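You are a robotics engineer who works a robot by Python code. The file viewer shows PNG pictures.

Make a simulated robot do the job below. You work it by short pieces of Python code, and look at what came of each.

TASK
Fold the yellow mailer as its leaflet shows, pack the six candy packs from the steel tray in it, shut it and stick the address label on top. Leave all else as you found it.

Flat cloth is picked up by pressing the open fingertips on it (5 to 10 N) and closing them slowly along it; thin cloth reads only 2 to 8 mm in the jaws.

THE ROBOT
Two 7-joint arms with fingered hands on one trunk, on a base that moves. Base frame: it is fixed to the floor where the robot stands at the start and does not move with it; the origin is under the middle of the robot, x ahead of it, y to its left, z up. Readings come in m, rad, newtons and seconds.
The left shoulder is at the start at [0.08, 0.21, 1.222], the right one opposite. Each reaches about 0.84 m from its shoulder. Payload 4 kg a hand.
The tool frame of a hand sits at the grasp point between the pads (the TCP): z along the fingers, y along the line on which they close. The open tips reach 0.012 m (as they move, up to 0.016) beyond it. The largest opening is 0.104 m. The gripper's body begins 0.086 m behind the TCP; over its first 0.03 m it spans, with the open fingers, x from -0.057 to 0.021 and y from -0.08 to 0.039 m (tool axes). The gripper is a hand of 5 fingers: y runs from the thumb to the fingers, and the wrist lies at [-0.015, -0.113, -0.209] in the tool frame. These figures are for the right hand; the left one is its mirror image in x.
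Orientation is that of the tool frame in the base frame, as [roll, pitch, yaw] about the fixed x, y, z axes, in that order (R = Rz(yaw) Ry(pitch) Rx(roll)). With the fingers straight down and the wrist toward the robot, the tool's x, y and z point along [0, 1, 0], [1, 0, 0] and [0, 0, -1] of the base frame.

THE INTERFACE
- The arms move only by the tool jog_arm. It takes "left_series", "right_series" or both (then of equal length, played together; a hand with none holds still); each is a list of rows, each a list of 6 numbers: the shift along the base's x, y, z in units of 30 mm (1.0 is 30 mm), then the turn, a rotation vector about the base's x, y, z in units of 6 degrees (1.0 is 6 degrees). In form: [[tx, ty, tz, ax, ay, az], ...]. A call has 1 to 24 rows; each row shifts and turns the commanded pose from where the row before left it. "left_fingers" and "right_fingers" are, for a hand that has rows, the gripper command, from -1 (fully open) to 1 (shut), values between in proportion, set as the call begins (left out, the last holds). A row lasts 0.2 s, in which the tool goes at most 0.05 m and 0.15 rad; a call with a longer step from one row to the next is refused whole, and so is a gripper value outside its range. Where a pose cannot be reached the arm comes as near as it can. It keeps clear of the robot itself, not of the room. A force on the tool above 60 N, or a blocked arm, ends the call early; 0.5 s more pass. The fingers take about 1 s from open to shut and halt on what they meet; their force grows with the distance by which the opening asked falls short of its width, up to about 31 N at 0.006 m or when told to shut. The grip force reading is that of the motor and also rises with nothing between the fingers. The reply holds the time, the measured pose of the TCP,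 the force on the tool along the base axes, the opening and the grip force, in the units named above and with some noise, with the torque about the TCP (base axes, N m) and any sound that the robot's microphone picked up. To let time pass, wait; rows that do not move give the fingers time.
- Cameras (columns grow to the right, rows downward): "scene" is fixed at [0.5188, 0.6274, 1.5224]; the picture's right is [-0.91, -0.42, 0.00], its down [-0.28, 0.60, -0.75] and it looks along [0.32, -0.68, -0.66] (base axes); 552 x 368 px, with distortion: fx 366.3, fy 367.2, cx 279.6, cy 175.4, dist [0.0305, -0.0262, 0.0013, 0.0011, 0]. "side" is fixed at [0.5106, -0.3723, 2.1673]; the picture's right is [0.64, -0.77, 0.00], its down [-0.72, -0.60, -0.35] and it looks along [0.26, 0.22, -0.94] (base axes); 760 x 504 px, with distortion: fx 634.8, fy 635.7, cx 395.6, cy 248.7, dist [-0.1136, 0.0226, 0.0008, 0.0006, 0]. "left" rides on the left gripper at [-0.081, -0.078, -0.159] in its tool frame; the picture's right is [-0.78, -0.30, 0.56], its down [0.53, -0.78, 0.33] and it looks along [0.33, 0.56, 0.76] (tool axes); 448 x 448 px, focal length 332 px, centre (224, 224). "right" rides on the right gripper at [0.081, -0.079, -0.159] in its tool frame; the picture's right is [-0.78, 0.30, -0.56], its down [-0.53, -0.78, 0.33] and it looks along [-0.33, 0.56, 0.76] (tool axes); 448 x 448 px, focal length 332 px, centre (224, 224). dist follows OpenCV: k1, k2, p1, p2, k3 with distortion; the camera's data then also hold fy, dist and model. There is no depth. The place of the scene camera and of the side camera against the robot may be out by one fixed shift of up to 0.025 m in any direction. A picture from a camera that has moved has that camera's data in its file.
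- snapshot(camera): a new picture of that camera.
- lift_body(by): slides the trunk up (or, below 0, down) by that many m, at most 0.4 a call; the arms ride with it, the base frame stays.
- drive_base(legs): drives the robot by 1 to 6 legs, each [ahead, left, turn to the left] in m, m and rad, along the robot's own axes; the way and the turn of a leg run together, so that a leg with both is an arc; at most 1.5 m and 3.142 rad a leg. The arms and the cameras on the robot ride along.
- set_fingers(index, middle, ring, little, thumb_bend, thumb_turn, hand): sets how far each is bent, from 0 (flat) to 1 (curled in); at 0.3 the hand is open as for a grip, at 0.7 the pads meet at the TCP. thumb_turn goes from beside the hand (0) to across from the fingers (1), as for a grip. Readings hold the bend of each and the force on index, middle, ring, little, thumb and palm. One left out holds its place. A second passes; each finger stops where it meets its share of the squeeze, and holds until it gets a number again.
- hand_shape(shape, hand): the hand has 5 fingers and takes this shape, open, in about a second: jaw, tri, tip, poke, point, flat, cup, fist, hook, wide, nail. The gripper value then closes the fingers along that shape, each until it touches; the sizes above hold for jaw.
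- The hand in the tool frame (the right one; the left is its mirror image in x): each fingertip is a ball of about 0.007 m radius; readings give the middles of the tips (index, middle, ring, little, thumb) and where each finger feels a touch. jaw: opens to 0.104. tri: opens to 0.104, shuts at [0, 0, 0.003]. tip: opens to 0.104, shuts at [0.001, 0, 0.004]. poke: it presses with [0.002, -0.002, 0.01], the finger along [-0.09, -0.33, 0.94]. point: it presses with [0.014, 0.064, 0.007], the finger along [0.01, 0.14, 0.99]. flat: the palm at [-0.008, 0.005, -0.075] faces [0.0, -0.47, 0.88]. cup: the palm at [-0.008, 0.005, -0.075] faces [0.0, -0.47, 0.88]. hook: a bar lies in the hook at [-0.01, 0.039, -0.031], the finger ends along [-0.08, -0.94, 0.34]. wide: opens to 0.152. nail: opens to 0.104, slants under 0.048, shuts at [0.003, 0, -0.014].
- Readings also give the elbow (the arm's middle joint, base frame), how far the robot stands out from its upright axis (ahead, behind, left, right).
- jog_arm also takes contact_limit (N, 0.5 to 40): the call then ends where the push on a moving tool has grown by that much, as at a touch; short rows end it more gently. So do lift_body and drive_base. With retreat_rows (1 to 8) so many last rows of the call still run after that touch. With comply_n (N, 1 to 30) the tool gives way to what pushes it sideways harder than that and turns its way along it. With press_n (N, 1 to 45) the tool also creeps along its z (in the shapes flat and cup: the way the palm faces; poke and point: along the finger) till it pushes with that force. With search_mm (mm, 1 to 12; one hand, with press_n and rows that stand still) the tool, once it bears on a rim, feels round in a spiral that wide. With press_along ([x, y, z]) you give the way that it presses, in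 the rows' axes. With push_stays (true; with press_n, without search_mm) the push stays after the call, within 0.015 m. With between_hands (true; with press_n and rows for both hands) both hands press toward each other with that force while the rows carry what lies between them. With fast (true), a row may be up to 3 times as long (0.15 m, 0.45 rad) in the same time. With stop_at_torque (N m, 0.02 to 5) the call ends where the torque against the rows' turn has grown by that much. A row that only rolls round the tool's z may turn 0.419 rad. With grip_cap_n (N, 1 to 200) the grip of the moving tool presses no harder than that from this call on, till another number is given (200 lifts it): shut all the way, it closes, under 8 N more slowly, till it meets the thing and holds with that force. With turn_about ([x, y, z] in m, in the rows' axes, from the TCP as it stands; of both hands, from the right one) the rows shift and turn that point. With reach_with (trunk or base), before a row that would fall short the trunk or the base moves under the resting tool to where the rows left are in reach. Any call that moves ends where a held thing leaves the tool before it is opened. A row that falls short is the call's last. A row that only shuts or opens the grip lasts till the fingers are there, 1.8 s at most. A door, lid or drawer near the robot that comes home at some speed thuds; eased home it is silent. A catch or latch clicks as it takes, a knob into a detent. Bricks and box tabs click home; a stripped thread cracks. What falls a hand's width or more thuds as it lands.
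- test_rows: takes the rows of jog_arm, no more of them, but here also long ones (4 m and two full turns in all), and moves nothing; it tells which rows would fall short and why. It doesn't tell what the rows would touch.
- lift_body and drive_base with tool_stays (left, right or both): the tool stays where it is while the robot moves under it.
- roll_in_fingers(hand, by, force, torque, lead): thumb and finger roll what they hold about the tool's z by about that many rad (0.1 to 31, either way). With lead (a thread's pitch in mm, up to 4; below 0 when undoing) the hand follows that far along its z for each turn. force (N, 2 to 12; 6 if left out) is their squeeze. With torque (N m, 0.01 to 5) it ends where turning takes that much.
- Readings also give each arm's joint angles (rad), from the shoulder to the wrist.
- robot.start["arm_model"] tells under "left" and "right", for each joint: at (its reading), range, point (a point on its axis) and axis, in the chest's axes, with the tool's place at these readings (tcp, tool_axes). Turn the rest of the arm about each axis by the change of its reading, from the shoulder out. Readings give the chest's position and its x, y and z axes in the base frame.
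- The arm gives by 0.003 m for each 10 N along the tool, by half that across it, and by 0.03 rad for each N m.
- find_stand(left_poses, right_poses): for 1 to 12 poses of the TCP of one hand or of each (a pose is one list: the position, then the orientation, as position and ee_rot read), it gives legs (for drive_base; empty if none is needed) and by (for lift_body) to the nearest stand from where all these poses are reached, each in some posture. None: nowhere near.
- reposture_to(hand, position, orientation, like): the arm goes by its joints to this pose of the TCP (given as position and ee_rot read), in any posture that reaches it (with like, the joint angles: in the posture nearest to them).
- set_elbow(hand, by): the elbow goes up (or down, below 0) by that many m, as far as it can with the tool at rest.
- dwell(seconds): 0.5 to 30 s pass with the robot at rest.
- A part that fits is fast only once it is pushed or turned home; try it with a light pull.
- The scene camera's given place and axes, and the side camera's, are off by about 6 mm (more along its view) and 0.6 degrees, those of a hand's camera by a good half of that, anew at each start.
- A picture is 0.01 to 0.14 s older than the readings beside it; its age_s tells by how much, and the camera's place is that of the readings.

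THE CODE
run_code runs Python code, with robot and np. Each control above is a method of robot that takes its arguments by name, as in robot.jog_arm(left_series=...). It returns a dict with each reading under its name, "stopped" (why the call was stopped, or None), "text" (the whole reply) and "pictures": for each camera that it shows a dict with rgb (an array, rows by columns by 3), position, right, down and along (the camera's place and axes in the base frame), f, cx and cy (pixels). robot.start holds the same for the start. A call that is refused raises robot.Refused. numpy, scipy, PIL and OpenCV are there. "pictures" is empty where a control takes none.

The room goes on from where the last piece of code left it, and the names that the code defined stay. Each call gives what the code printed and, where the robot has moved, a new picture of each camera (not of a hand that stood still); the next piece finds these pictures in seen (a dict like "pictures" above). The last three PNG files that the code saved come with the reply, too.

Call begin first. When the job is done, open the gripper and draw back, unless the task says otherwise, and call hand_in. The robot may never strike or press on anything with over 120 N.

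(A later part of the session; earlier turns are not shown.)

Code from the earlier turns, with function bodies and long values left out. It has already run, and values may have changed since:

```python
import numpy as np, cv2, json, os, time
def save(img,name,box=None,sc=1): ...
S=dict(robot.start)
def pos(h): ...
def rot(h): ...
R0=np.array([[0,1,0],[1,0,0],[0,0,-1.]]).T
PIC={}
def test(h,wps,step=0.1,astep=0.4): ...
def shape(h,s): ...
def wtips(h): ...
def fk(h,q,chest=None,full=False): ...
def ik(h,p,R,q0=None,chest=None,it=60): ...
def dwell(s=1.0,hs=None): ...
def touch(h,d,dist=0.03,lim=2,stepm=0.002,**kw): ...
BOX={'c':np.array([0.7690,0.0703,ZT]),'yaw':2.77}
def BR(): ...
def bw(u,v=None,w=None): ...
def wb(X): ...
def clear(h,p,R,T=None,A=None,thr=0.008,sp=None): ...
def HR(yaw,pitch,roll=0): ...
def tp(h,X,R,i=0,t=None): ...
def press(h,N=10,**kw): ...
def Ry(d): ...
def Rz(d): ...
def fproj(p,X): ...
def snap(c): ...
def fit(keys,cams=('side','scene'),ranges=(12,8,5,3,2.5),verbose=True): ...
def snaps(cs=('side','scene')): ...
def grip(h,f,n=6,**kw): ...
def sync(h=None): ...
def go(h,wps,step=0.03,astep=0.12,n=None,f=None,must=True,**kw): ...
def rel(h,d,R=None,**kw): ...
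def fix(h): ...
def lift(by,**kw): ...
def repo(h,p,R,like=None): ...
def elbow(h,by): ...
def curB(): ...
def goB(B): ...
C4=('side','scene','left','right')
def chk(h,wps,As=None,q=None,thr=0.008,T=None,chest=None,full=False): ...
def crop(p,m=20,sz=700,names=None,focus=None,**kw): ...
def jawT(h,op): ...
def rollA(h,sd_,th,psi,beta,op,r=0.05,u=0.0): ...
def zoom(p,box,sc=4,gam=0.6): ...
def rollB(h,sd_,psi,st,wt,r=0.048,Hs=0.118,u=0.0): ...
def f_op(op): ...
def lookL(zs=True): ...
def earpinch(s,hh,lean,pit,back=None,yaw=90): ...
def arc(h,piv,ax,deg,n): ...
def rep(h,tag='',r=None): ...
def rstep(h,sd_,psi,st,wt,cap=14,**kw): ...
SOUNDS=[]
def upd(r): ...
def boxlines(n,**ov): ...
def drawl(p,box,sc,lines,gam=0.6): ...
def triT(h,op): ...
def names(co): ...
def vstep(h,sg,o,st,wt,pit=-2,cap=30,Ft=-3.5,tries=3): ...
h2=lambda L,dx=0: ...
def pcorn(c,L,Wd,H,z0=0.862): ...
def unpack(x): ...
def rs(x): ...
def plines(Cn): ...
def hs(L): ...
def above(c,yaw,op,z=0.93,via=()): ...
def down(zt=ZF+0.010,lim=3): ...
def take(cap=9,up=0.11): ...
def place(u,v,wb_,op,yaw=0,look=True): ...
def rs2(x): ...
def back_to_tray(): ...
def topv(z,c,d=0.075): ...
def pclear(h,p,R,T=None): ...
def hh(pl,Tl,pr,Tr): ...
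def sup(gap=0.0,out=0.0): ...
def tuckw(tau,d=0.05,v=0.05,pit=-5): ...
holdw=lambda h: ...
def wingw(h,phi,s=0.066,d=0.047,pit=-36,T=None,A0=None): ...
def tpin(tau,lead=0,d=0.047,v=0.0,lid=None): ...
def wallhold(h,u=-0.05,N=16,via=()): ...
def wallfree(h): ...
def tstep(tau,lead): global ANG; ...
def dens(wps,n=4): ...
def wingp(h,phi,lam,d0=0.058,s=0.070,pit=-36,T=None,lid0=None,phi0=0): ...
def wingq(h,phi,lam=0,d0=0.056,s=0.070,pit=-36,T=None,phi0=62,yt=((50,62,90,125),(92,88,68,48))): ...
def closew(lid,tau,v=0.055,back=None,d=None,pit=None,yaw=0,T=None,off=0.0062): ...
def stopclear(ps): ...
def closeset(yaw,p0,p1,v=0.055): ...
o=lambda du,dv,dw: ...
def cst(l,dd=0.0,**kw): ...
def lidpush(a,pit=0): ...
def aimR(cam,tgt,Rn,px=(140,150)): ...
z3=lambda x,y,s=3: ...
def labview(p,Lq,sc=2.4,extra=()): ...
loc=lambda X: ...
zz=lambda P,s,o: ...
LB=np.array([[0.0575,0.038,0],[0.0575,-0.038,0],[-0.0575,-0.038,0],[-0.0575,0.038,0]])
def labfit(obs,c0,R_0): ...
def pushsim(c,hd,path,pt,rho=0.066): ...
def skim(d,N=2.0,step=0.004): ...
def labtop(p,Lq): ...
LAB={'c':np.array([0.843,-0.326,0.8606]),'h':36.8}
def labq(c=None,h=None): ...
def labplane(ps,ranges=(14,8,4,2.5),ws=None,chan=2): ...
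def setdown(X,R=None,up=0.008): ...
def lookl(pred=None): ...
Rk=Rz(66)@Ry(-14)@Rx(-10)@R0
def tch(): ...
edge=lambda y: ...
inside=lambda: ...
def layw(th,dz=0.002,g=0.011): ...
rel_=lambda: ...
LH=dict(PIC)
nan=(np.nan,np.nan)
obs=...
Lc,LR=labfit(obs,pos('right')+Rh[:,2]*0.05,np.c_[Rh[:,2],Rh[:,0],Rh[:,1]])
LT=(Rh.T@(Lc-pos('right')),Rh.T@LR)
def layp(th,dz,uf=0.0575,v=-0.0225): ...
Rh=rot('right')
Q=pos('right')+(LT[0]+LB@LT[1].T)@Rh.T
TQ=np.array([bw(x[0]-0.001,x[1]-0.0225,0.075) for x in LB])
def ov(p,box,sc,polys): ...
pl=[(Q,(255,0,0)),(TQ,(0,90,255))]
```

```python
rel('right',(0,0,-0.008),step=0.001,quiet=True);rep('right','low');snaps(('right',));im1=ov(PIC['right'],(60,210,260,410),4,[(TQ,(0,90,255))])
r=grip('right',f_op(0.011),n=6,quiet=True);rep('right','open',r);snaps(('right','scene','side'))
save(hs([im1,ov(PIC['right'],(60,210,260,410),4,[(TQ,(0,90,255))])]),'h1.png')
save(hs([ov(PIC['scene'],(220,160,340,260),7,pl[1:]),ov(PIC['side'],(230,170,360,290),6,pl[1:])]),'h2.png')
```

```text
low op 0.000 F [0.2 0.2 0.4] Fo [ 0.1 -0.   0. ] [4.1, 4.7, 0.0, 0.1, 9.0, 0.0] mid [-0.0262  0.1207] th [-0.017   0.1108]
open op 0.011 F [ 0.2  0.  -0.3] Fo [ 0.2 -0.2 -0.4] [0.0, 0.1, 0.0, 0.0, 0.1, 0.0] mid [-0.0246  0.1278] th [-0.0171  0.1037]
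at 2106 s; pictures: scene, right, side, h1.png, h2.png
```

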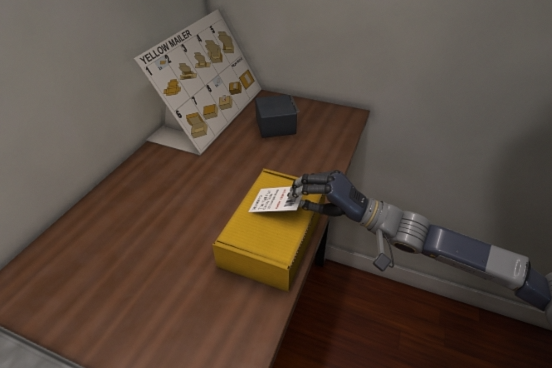

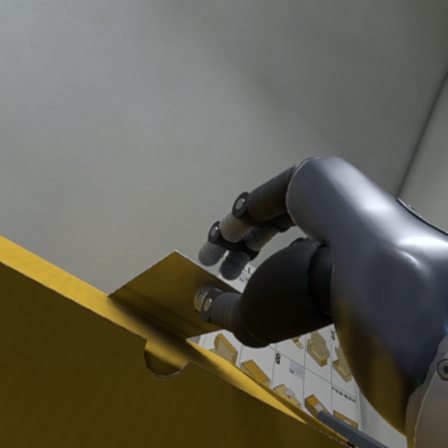

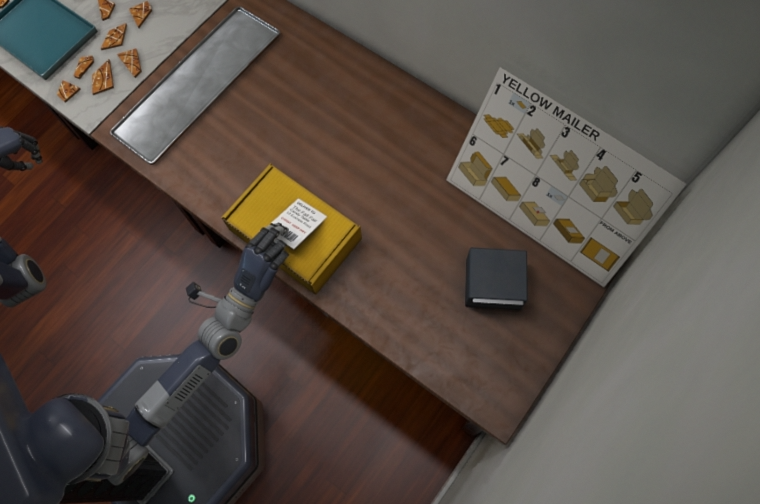

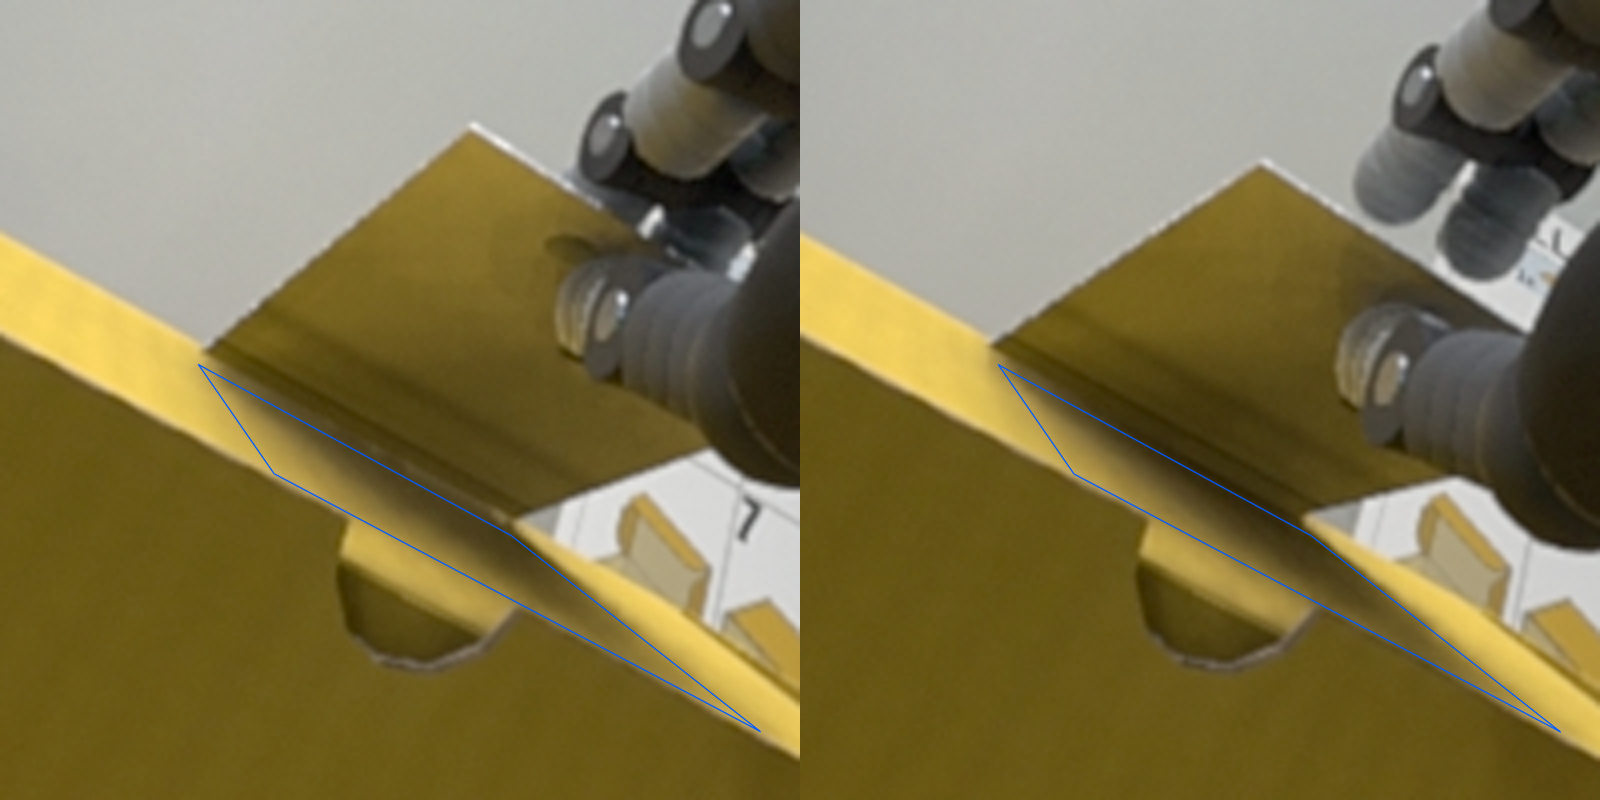

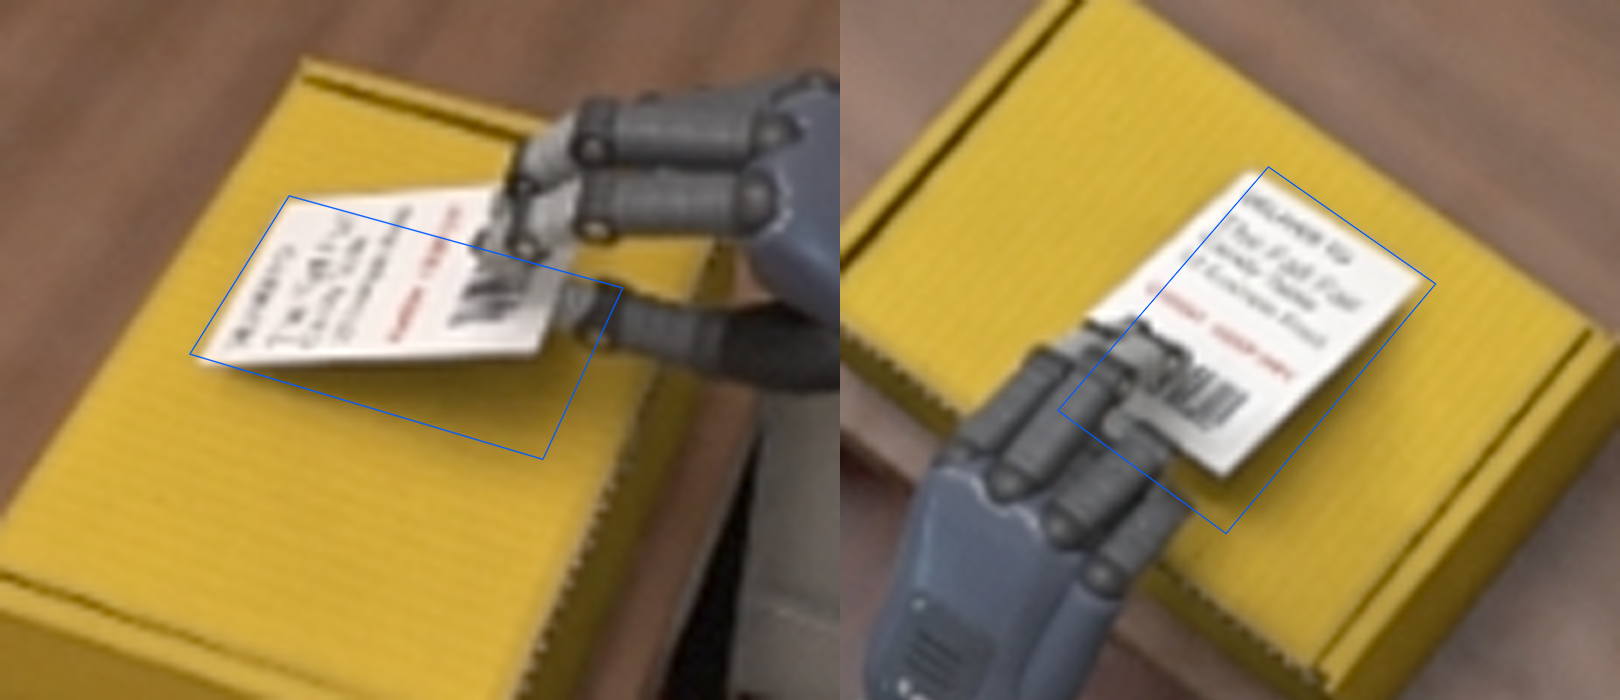

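```python
rel('right',BR()@[-0.05,0,-0.003],step=0.005,quiet=True);dwell(0.8)
rel('right',BR()@[-0.03,0,0.05],step=0.015,quiet=True);dwell(0.5)
snaps(('right','scene','side'))
LAB['c']=bw(-0.004,-0.02,0.0755);LAB['h']=BOX['yaw'];labplane([PIC['scene'],PIC['side']]);print('in box',wb(LAB['c']),LAB['h']-BOX['yaw'])
save(hs([ov(PIC['scene'],(210,160,340,290),6,pl[1:]),ov(PIC['side'],(215,155,371,311),5,pl[1:])]),'h2.png')
```

```text
t=2110.2 R p=[0.6713 0.1007 0.9758] F=[0.6 0.3 0. ] w=0.0108 ff=[0.0, 0.0, 0.0, 0.0, 0.1, 0.0] 
   >> right hand out of reach, approached as far as the arm can: row 1 (row 1: the arm would meet the robot's body; short by 0.014 m and 0.0 rad)
   >> stops so far: 1
Traceback (most recent call last):
  File "code247", line 2, in <module>
    rel('right',BR()@[-0.03,0,0.05],step=0.015,quiet=True);dwell(0.5)
    ~~~^^^^^^^^^^^^^^^^^^^^^^^^^^^^^^^^^^^^^^^^^^^^^^^^^^^
  File "code30", line 35, in rel
    p,Q=cmd(h);return go(h,(p+np.array(d,float),Q if R is None else R),**kw)
                      ~~^^^^^^^^^^^^^^^^^^^^^^^^^^^^^^^^^^^^^^^^^^^^^^^^^^^^
  File "code30", line 32, in go
    if r['bad'] and must and 'contact_limit' not in kw: raise Exception('move cut short')
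                                                        ^^^^^^^^^^^^^^^^^^^^^^^^^^^^^^^^^
Exception: move cut short
at 2110 s; pictures: scene, right, side
```

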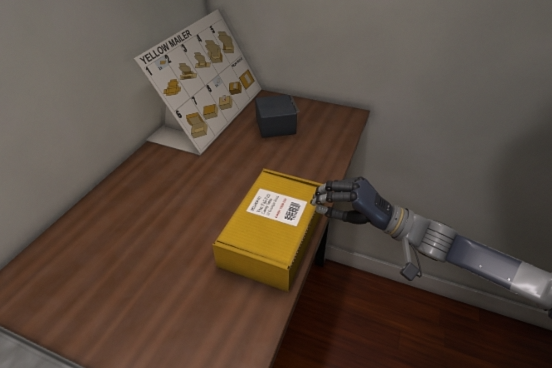

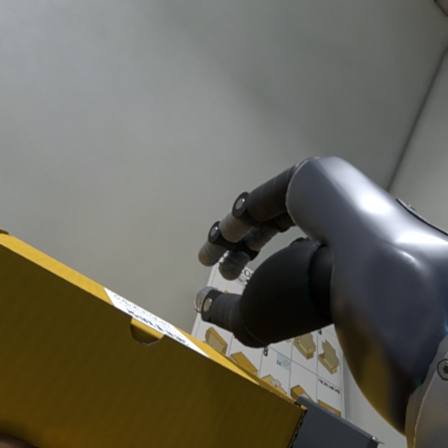

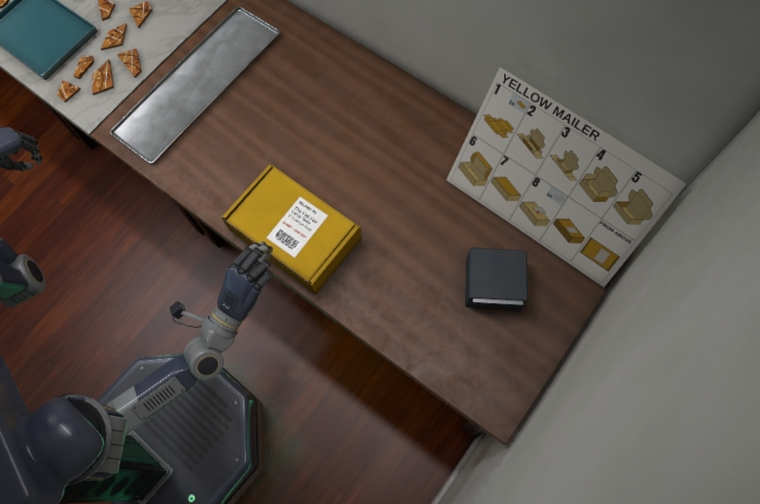

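```python
sync();snaps(('scene','side'))
LAB['c']=bw(-0.004,-0.02,0.0755);LAB['h']=BOX['yaw'];labplane([PIC['scene'],PIC['side']]);print('in box',wb(LAB['c']),LAB['h']-BOX['yaw'])
save(hs([ov(PIC['scene'],(210,160,340,290),6,pl[1:]),ov(PIC['side'],(215,155,371,311),5,pl[1:])]),'h2.png')
print(S['right_elbow'],S['right_joint angles'])
lift(0.12);print(curB(),pos('right'))
```

```text
label [0.7624 0.1055 0.9355] 4.9 n [44, 39, 43, 44] med 0.45 tip in label [-0.0835  0.0126  0.0511]
in box [ 0.0004 -0.0198  0.0755] 1.0973793213034368
[0.1465, 0.1245, 0.9306] [0.963, -0.476, -0.794, 1.871, 2.096, -0.49, -2.407]
t=2112.2 L p=[0.4874 0.6744 1.0681] F=[ 0.6 -0.5 -0.2] w=0.0044 ff=[0.1, 0.0, 0.1, 0.1, 0.0, 0.1] | R p=[0.671  0.1016 1.0963] F=[-0.1 -0.4 -0.5] w=0.0108 ff=[0.0, 0.0, 0.0, 0.0, 0.0, 0.0] 
   >> stops so far: 1
chest [0.1645, 0.2232, 1.3078]
[0.1647 0.2207 0.007  1.3078] [0.671  0.1016 1.0963]
at 2112 s; pictures: scene, right, left, side, h2.png
```

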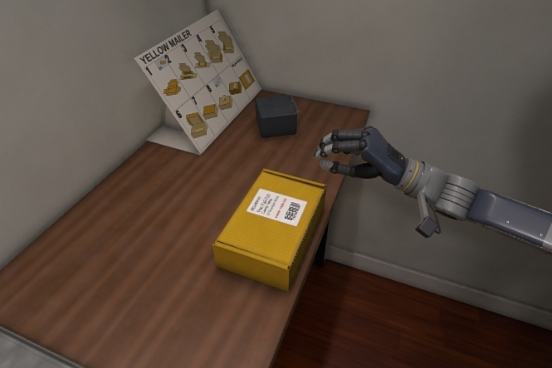

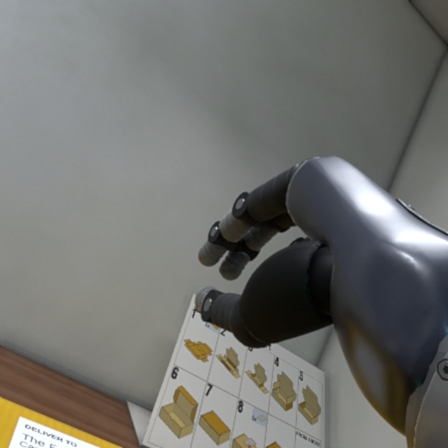

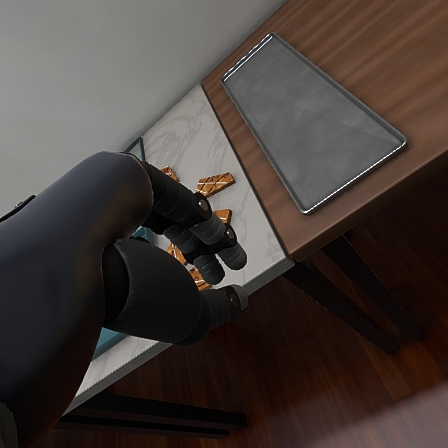

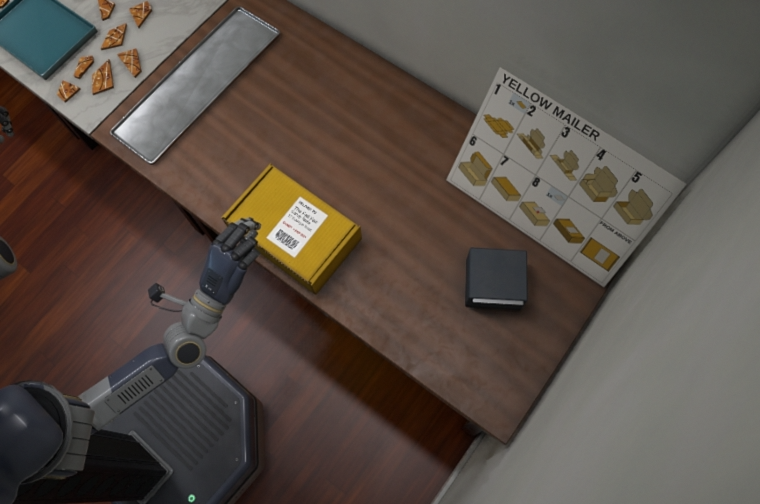

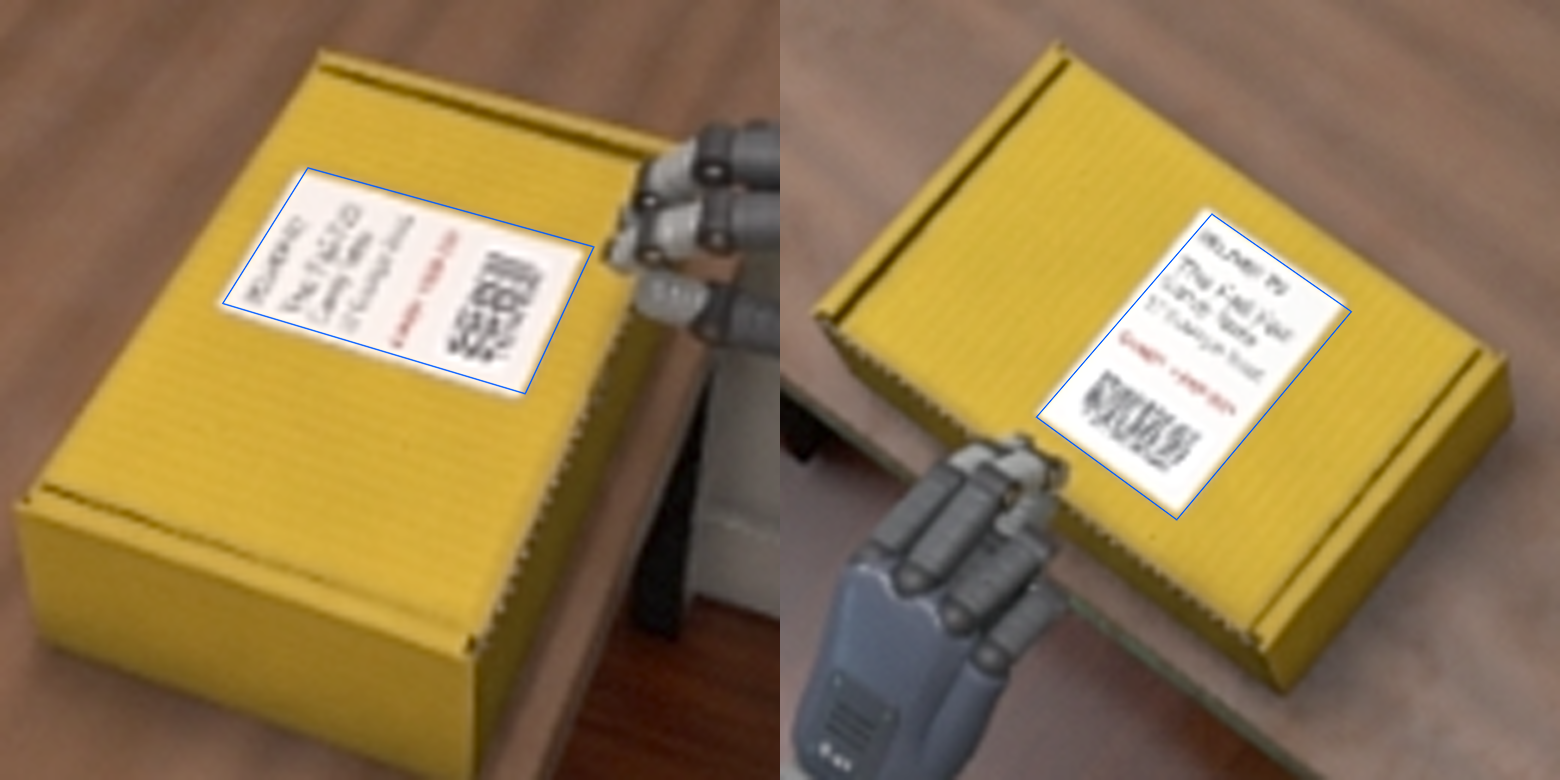

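```python
go('right',(bw(-0.01,-0.02,0.2),HR(8,-30)),quiet=True);shape('right','poke');dwell(0.5)
Rk=HR(8,-26)
def presslab(x,y,N=8,t=1.0):
    X=LAB['c']+Rz(LAB['h'])@[x,y,0.007];ps=tp('right',X,Rk)
    go('right',[(ps[0]+[0,0,0.012],Rk),(ps[0]+[0,0,0.005],Rk)],step=0.015,quiet=True)
    touch('right',(0,0,-1),dist=0.010,lim=2,stepm=0.001,quiet=True)
    r=press('right',N,press_along=[0,0,-1],quiet=True);dwell(t);print((x,y),S['right_mean force'],S['right_finger forces'],np.round(wb(wtips('right')[0]),4))
    sync('right');rel('right',(0,0,0.004),step=0.001,quiet=True);rel('right',(0,0,0.012),step=0.006,quiet=True)
chk('right',[tp('right',LAB['c']+Rz(LAB['h'])@[x,y,0.007],Rk) for x,y in((0,0),(-0.043,0.025),(0.043,-0.025))],thr=0.02,full=True)
test('right',[tp('right',LAB['c']+Rz(LAB['h'])@[x,y,0.007],Rk) for x,y in((0,0),(-0.043,0.025),(0.043,-0.025))])
presslab(0,0,N=10,t=2.0)
snaps(('scene','side'));labplane([PIC['scene'],PIC['side']],ranges=(4,2.5));print('in box',wb(LAB['c']),LAB['h']-BOX['yaw'],SOUNDS[-2:])
```

```text
t=2115.2 R p=[0.7337 0.103  1.0662] F=[ 0.  -0.9 -0.5] w=0.0108 ff=[0.0, 0.1, 0.0, 0.0, 0.0, 0.0] 
   >> right hand out of reach, approached as far as the arm can: row 6 (row 6: joint 1 at its end (1 is at the shoulder); short by 0.004 m and 0.035 rad)
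   >> stops so far: 1
Traceback (most recent call last):
  File "code249", line 1, in <module>
    go('right',(bw(-0.01,-0.02,0.2),HR(8,-30)),quiet=True);shape('right','poke');dwell(0.5)
    ~~^^^^^^^^^^^^^^^^^^^^^^^^^^^^^^^^^^^^^^^^^^^^^^^^^^^^
  File "code30", line 32, in go
    if r['bad'] and must and 'contact_limit' not in kw: raise Exception('move cut short')
                                                        ^^^^^^^^^^^^^^^^^^^^^^^^^^^^^^^^^
Exception: move cut short
at 2115 s; pictures: scene, right, side
```

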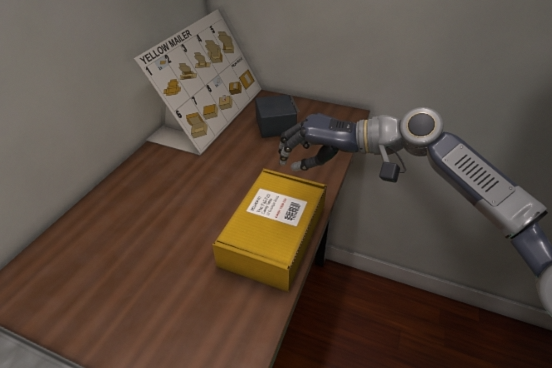

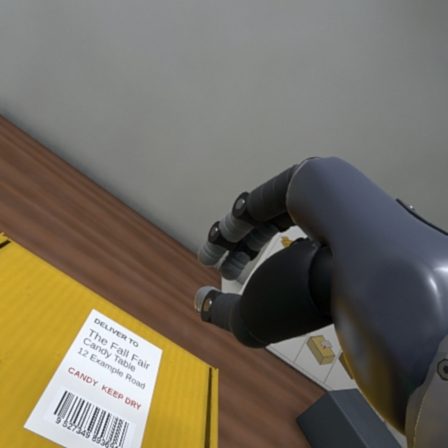

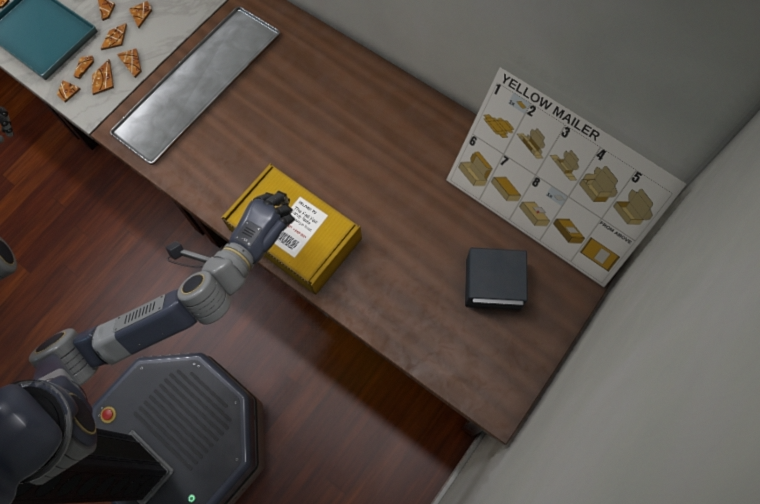

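```python
sync();print(S['right_joint angles'],S['right_elbow'])
Rk=HR(8,-26)
PW=[tp('right',LAB['c']+Rz(LAB['h'])@[x,y,0.007],Rk) for x,y in((0,0),(-0.043,0.025),(0.043,-0.025))]
p1=bw(-0.03,-0.06,0.24);R1=HR(8,-40)
q=np.array(S['right_joint angles']);qq,e,pts=ik('right',p1,R1,[0.0,0.3,-0.2,2.0,0.1,-1.1,0.1]);print(qq,e,pts[3])
print([np.round(fk('right',q+(qq-q)*s,None,True)[0],3) for s in np.linspace(0,1,6)])
```

```text
[1.854, -0.663, -1.553, 1.899, 0.267, -0.845, -0.969] [0.2744, 0.194, 1.0734]
[ 0.1679  0.1887 -0.1435  1.9401  0.3145 -0.8095 -0.2442] 7.796651566409543e-06 [0.2771 0.0032 1.0116]
[array([0.73 , 0.103, 1.068]), array([0.673, 0.108, 0.982]), array([0.644, 0.079, 0.944]), array([0.655, 0.045, 0.957]), array([0.694, 0.037, 1.013]), array([0.735, 0.063, 1.1  ])]
at 2115 s; pictures: none, as the robot has not moved
```

```python
goB([0.025,0.22,0.007,1.33]);sh=np.array([curB()[0]-0.1647,0,curB()[3]-1.3078])
try: repo('right',p1+sh,R1,like=qq)
except robot.Refused as ex: print('refused',ex)
print(S['right_joint angles'],S['right_elbow'],pos('right'))
if S['right_joint angles'][0]<1.0:
    goB([0.18,0.22,0.0,1.33]);shape('right','poke');dwell(0.5)
    PW=[tp('right',LAB['c']+Rz(LAB['h'])@[x,y,0.007],Rk) for x,y in((0,0),(-0.043,0.025),(0.043,-0.025))]
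    chk('right',PW,thr=0.02,full=True);test('right',PW)
```

```text
t=2116.1 L p=[0.4868 0.6739 1.0883] F=[ 0.1  0.7 -0.2] w=0.0044 ff=[0.0, 0.0, 0.0, 0.0, 0.1, 0.1] | R p=[0.7357 0.1042 1.0866] F=[-0.9 -0.4  1. ] w=0.0108 ff=[0.0, 0.0, 0.0, 0.0, 0.0, 0.1] 
   >> stops so far: 1
chest [0.1652, 0.2211, 1.3285]
t=2118.1 L p=[0.3461 0.6734 1.0894] F=[-0.2 -0.2  0.8] w=0.0044 ff=[0.0, 0.0, 0.0, 0.0, 0.1, 0.1] | R p=[0.5954 0.1022 1.0865] F=[ 0.9 -0.1 -0.5] w=0.0108 ff=[0.0, 0.1, 0.0, 0.1, 0.0, 0.1] 
   >> stops so far: 1
stand [0.0231 0.2236 0.013  1.3281]
refused it found no way there; nothing moved
[1.864, -0.679, -1.56, 1.901, 0.255, -0.857, -0.972] [0.1392, 0.1936, 1.0948] [0.5954 0.1022 1.0865]
at 2118 s; pictures: scene, right, left, side
```

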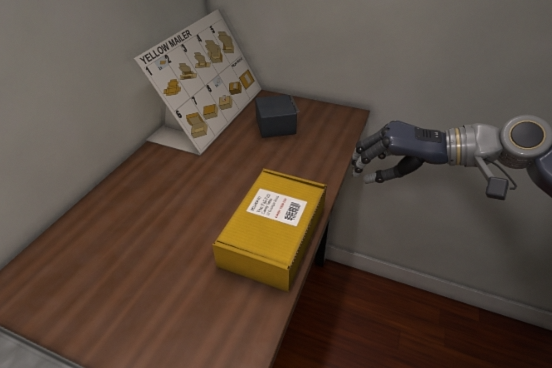

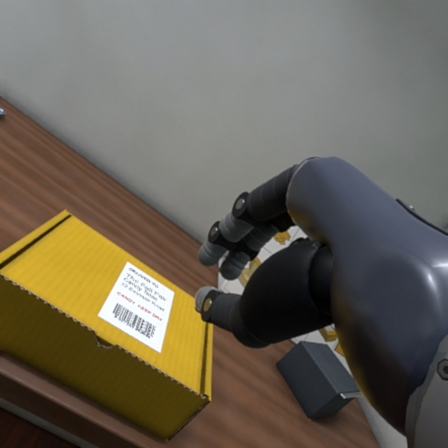

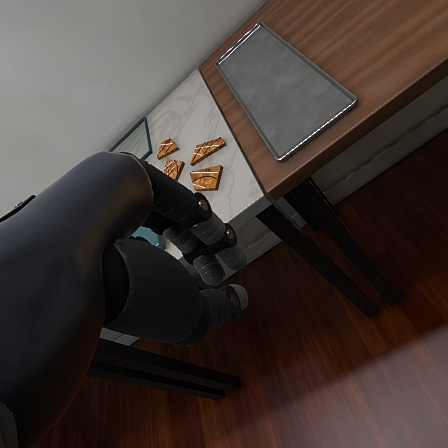

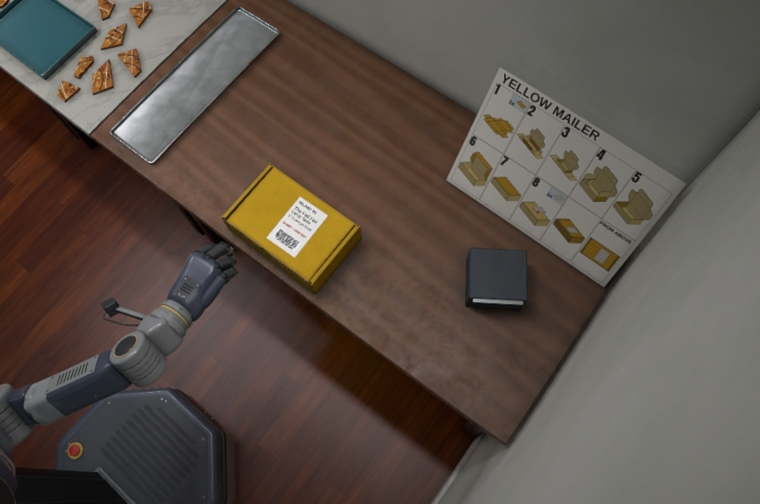

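```python
elbow('right',-0.07)
r=go('right',(np.array([0.57,-0.10,1.10]),Rz(5)@Ry(-35)@R0),quiet=True,must=False);print(r['bad'],S['right_joint angles'],S['right_elbow'])
```

```text
right elbow [0.1341, 0.1847, 1.0801] [1.857, -0.628, -1.592, 1.901, 0.246, -0.84, -0.909]
t=2119.5 R p=[0.5958 0.1034 1.0854] F=[-1.   0.3 -0.2] w=0.0108 ff=[0.0, 0.0, 0.0, 0.0, 0.0, 0.0] 
   >> right hand out of reach, approached as far as the arm can: row 1 (row 1: joint 1 at its end (1 is at the shoulder); short by 0.03 m and 0.017 rad)
   >> stops so far: 1
True [1.859, -0.63, -1.592, 1.902, 0.246, -0.841, -0.909] [0.1341, 0.1847, 1.0801]
at 2120 s; pictures: scene, side
```

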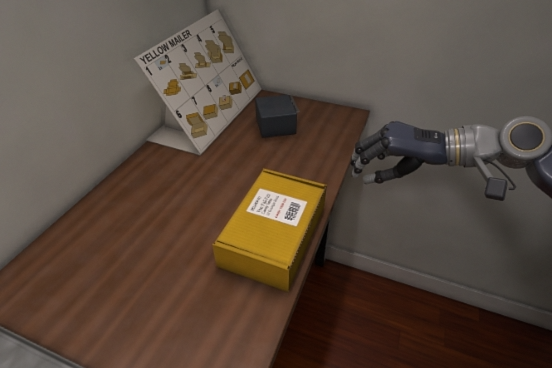

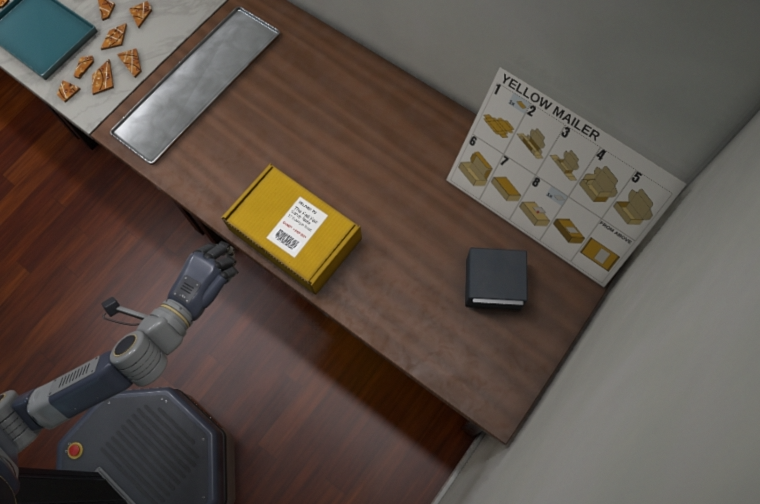

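```python
sync();q=np.array(S['right_joint angles'])
done=False
for qt in ([0.3,0.1,-0.2,1.5,0.3,-0.8,-0.3],[0.9,-0.15,-0.6,1.6,0.3,-0.8,-0.5],[1.0,-0.4,-0.9,1.7,0.3,-0.8,-0.6],[-0.9,0.7,1.0,1.9,0.25,-0.85,-0.7]):
    qt=np.array(qt);P_,R_,pts,_=fk('right',qt,None,True);path=np.array([fk('right',q+(qt-q)*s,None,True)[0] for s in np.linspace(0,1,8)])
    print(np.round(P_,3),'elbow',np.round(pts[3],2),'max x',round(path[:,0].max(),3),'min z',round(path[:,2].min(),3))
    if P_[0]>0.60: continue
    try: repo('right',P_,R_,like=qt);done=True;break
    except robot.Refused as ex: print('refused',ex)
print(S['right_joint angles'],S['right_elbow'],pos('right'))
```

```text
[0.556 0.021 0.873] elbow [0.11 0.   1.03] max x 0.592 min z 0.846
t=2123.0 R p=[0.5562 0.0208 0.8737] F=[ 0.  -0.3 -0.1] w=0.0108 ff=[0.0, 0.0, 0.0, 0.1, 0.0, 0.0] 
   >> stops so far: 1
  q [0.37, 0.096, -0.278, 1.51, 0.297, -0.803, -0.293]
[0.37, 0.096, -0.278, 1.51, 0.297, -0.803, -0.293] [0.1078, 0.0001, 1.0295] [0.5562 0.0208 0.8737]
at 2123 s; pictures: scene, right, side
```

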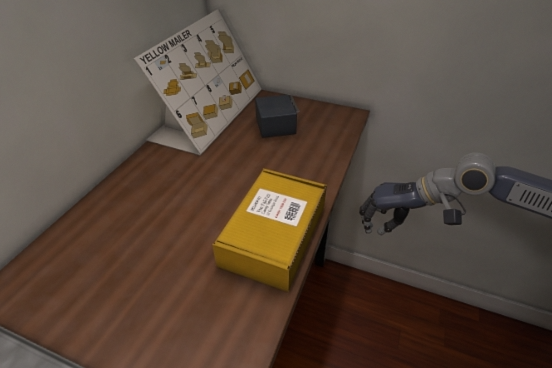

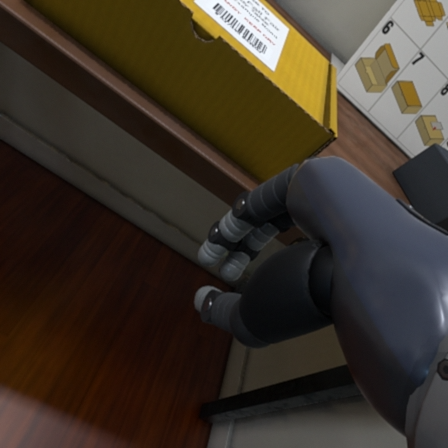

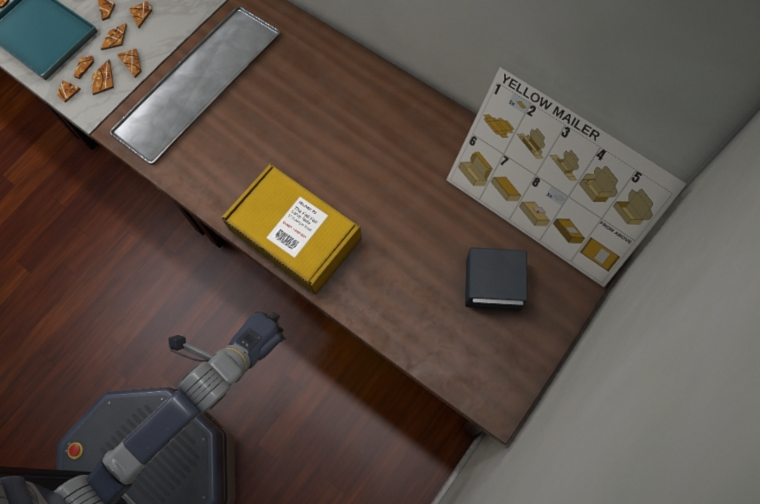

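```python
Rk=HR(12,-26)
go('right',(np.array([0.575,0.02,1.06]),Rk),quiet=True);print(S['right_joint angles'],S['right_elbow'])
goB([0.17,0.29,0.0,1.33]);shape('right','poke');dwell(0.5)
def presslab(x,y,N=8,t=1.0):
    X=LAB['c']+Rz(LAB['h'])@[x,y,0.007];ps=tp('right',X,Rk)
    go('right',[(ps[0]+[0,0,0.014],Rk),(ps[0]+[0,0,0.005],Rk)],step=0.015,quiet=True)
    touch('right',(0,0,-1),dist=0.010,lim=2,stepm=0.001,quiet=True)
    r=press('right',N,press_along=[0,0,-1],quiet=True);dwell(t);print((x,y),S['right_mean force'],S['right_finger forces'],np.round(wb(wtips('right')[0]),4))
    sync('right');rel('right',(0,0,0.004),step=0.001,quiet=True);rel('right',(0,0,0.012),step=0.006,quiet=True)
PW=[tp('right',LAB['c']+Rz(LAB['h'])@[x,y,0.007],Rk) for x,y in((0,0),(-0.043,0.025),(0.043,-0.025))]
chk('right',PW,thr=0.02,full=True);r=test('right',PW)
if 'every row' in r['text']:
    presslab(0,0,N=10,t=2.0)
    rel('right',(0,0,0.04),quiet=True)
    snaps(('scene','side','right'));labplane([PIC['scene'],PIC['side']],ranges=(4,2.5));print('in box',wb(LAB['c']),LAB['h']-BOX['yaw'],SOUNDS[-2:])
```

```text
[0.339, 0.211, -0.159, 1.885, 0.475, -1.07, -0.419] [0.1455, -0.0062, 1.028]
t=2128.1 L p=[0.4924 0.7369 1.0878] F=[-0.6  0.1  1.2] w=0.0044 ff=[0.0, 0.0, 0.1, 0.0, 0.0, 0.0] | R p=[0.7232 0.087  1.0585] F=[-0.3 -0.4  0.1] w=0.0108 ff=[0.0, 0.1, 0.0, 0.0, 0.1, 0.0] 
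   >> stops so far: 1
stand [0.1659 0.285  0.004  1.3278]
0 [0.759 0.103 0.944]  [ 0.3  0.2 -0.2  1.5  0.6 -0.7 -0.6] {'lid': 'index3:2'}
1 [0.714 0.124 0.944]  [ 0.3  0.  -0.2  1.7  0.5 -0.7 -0.5] {'lid': 'index3:4'}
2 [0.804 0.082 0.944]  [ 0.3  0.3 -0.2  1.3  0.6 -0.7 -0.7] {'lid': 'index3:1'}
every row is in reach
right fingertips at the last pose, as now bent (base frame): [[0.806, 0.084, 0.943], [0.785, 0.066, 0.986], [0.782, 0.049, 0.992], [0.781, 0.036, 0.997], [0.783, 0.081, 0.981]]
(0, 0) [-3.01, 0.35, 9.87] [10.3, 0.0, 0.0, 0.0, 0.0, 0.0] [-0.0016 -0.0209  0.0795]
label [0.7634 0.1056 0.9355] 4.8 n [44, 38, 27, 23] med 0.56 tip in label [-0.0039  0.0013  0.0531]
in box [ 0.0014 -0.0197  0.0755] 1.0040571015919153 [(1141.0, 'heard: click, click'), (1142.7, 'heard: click, click')]
at 2142 s; pictures: scene, right, left, side
```

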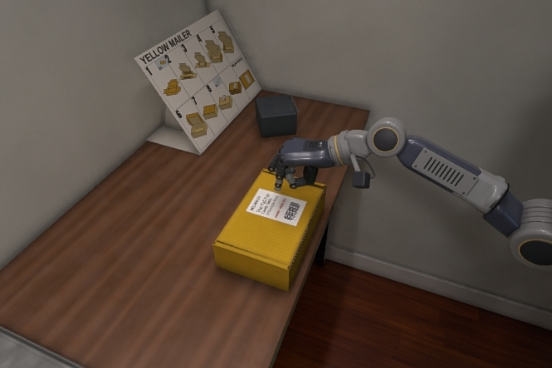

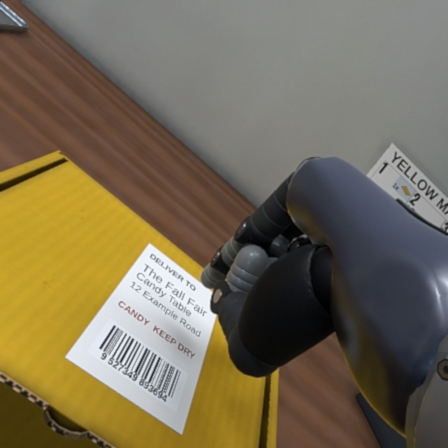

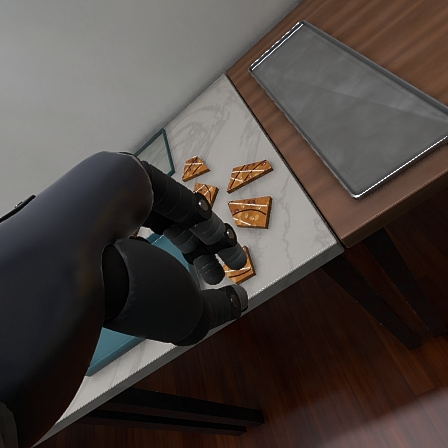

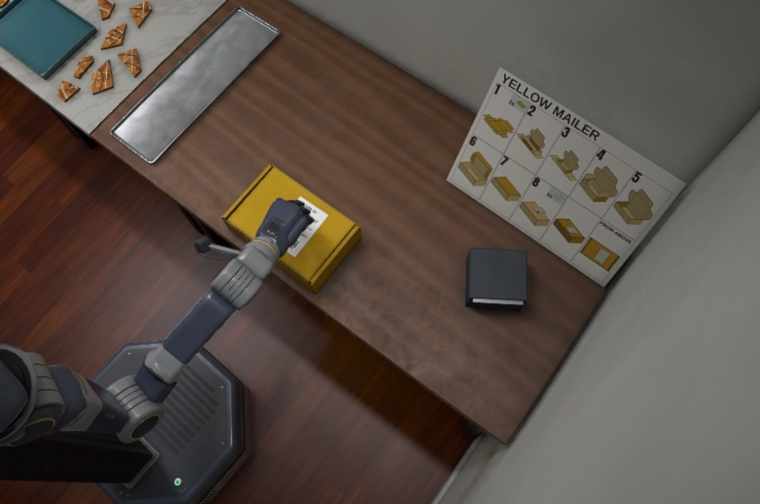

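```python
for x,y in ((0.044,0.026),(0.044,0),(0.044,-0.026),(0,-0.026),(-0.044,-0.026),(-0.044,0),(-0.044,0.026),(0,0.026)): presslab(x,y,N=8,t=1.0)
rel('right',(0,0,0.05),quiet=True)
snaps(('scene','side','right'));labplane([PIC['scene'],PIC['side'],PIC['right']],ranges=(4,2.5));fit(['x','y','yaw','front','back','lid'],('side','scene','right'),ranges=(4,3,2.5));print('in box',wb(LAB['c']),LAB['h']-BOX['yaw'],SOUNDS[-2:])
Rn=HR(-40,-15,-8);nail=Rn@np.array([0.003,0.0025,0.0085])
X=LAB['c']+Rz(LAB['h'])@[0,-0.038-0.007,0.007]-[nail[0],nail[1],0];psn=tp('right',X,Rn)
chk('right',[(psn[0]+[0,0,0.03],Rn),psn],thr=0.02,full=True);test('right',[(psn[0]+[0,0,0.03],Rn),psn]);
```

```text
(0.044, 0.026) [1.27, 0.5, 6.92] [7.8, 0.0, 0.0, 0.1, 0.1, 0.0] [0.0461 0.0058 0.0798]
(0.044, 0) [-0.41, -0.32, 7.99] [8.4, 0.0, 0.0, 0.1, 0.0, 0.1] [ 0.0481 -0.0183  0.0795]
(0.044, -0.026) [-2.33, -0.27, 7.52] [5.6, 0.1, 0.0, 0.0, 0.0, 0.0] [ 0.0479 -0.0462  0.08  ]
(0, -0.026) [-0.98, 0.38, 9.0] [7.2, 0.0, 0.1, 0.0, 0.1, 0.0] [ 0.0029 -0.0453  0.079 ]
(-0.044, -0.026) [-1.91, 1.11, 7.9] [7.9, 0.0, 0.1, 0.1, 0.0, 0.0] [-0.0428 -0.0466  0.0789]
(-0.044, 0) [-1.17, -0.39, 7.5] [7.7, 0.1, 0.1, 0.0, 0.0, 0.0] [-0.0411 -0.0206  0.0792]
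(-0.044, 0.026) [-1.45, 1.19, 7.61] [7.8, 0.0, 0.0, 0.1, 0.0, 0.0] [-0.0404  0.0055  0.0767]
(0, 0.026) [-1.56, 0.27, 8.01] [8.0, 0.0, 0.1, 0.0, 0.0, 0.0] [0.0018 0.0074 0.0819]
label [0.7635 0.106  0.9355] 4.4 n [61, 56, 49, 45] med 0.5 tip in label [-0.0047  0.027   0.0653]
fit {'x': '760.8±0.2', 'y': '125.0±0.1', 'yaw': '3.8±0.1', 'front': '89.7±0.2', 'back': '89.8±0.2', 'lid': '92.9±0.4'} n [266, 235, 70] med 0.89
in box [ 0.0014 -0.0191  0.0755] 0.5891807849093893 [(1141.0, 'heard: click, click'), (1142.7, 'heard: click, click')]
0 [0.761 0.059 0.975]  [-0.1  0.5 -0.2  1.4 -0.7 -1.3  0.9] {}
1 [0.761 0.059 0.945]  [-0.1  0.4 -0.2  1.3 -0.7 -1.3  0.9] {'lid': 'index3:3'}
every row is in reach
right fingertips at the last pose, as now bent (base frame): [[0.763, 0.061, 0.942], [0.748, 0.065, 0.99], [0.735, 0.057, 0.999], [0.725, 0.051, 1.007], [0.758, 0.075, 0.983]]
at 2200 s; pictures: scene, right, side
```

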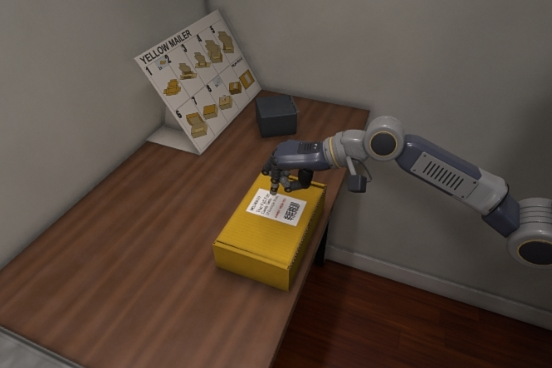

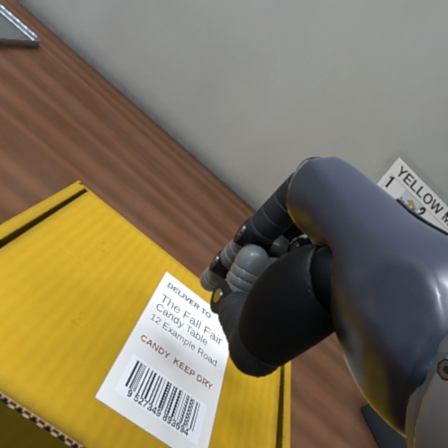

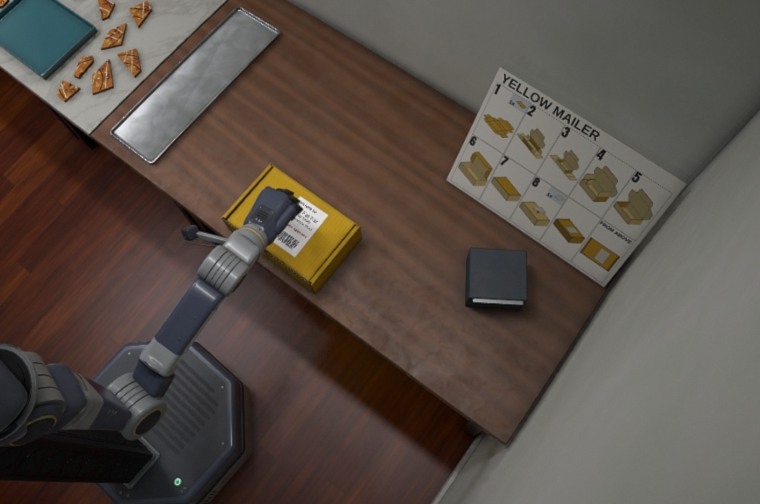

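```python
s0=snap('side');sc0=snap('scene')
go('right',[(psn[0]+[0,0,0.04],Rn),(psn[0]+[0,0,0.003],Rn)],step=0.015,quiet=True);fix('right')
touch('right',(0,0,-1),dist=0.010,lim=1.5,stepm=0.001,quiet=True);press('right',2.5,press_along=[0,0,-1],quiet=True);dwell(0.5);tch()
d=BR()[:,1];skim(d*0.008,N=2.5,step=0.002);tch();skim(d*0.008,N=2.5,step=0.002);tch()
sync('right');rel('right',(0,0,0.005),step=0.001,quiet=True);rel('right',(0,0,0.06),step=0.015,quiet=True)
go('right',(bw(-0.08,-0.2,0.22),HR(20,-25)),quiet=True);dwell(0.6)
snaps(('scene','side','right'));labplane([PIC['scene'],PIC['side'],PIC['right']],ranges=(8,4,2.5));fit(['x','y','yaw','front','back','lid'],('side','scene','right'),ranges=(6,4,3,2.5));print('in box',wb(LAB['c']),LAB['h']-BOX['yaw'],SOUNDS[-2:])
save(hs([zoom(sc0,(205,160,335,295),6),zoom(PIC['scene'],(205,160,335,295),6)]),'h1.png')
```

```text
touch in label [ 0.0028 -0.0487 -0.0033]
tip [0.7643 0.0641 0.9401] F [-0.57, -1.95, 4.29] 4.4 None
  touch in label [ 0.0026 -0.0433 -0.003 ]
tip [0.7638 0.0741 0.9405] F [-0.23, -2.93, 2.67] 4.9 None
  touch in label [ 0.0027 -0.0337 -0.0021]
label [0.7632 0.1106 0.9355] 4.9 n [65, 65, 43, 51] med 0.51 tip in label [-0.0872 -0.1811  0.14  ]
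fit {'x': '760.1±0.2', 'y': '128.9±0.1', 'yaw': '3.6±0.1', 'front': '89.8±0.2', 'back': '89.5±0.2', 'lid': '92.7±0.5'} n [260, 282, 131] med 1.0
in box [ 0.002  -0.0184  0.0755] 1.3869194458655705 [(1141.0, 'heard: click, click'), (1142.7, 'heard: click, click')]
at 2216 s; pictures: scene, right, side, h1.png
```

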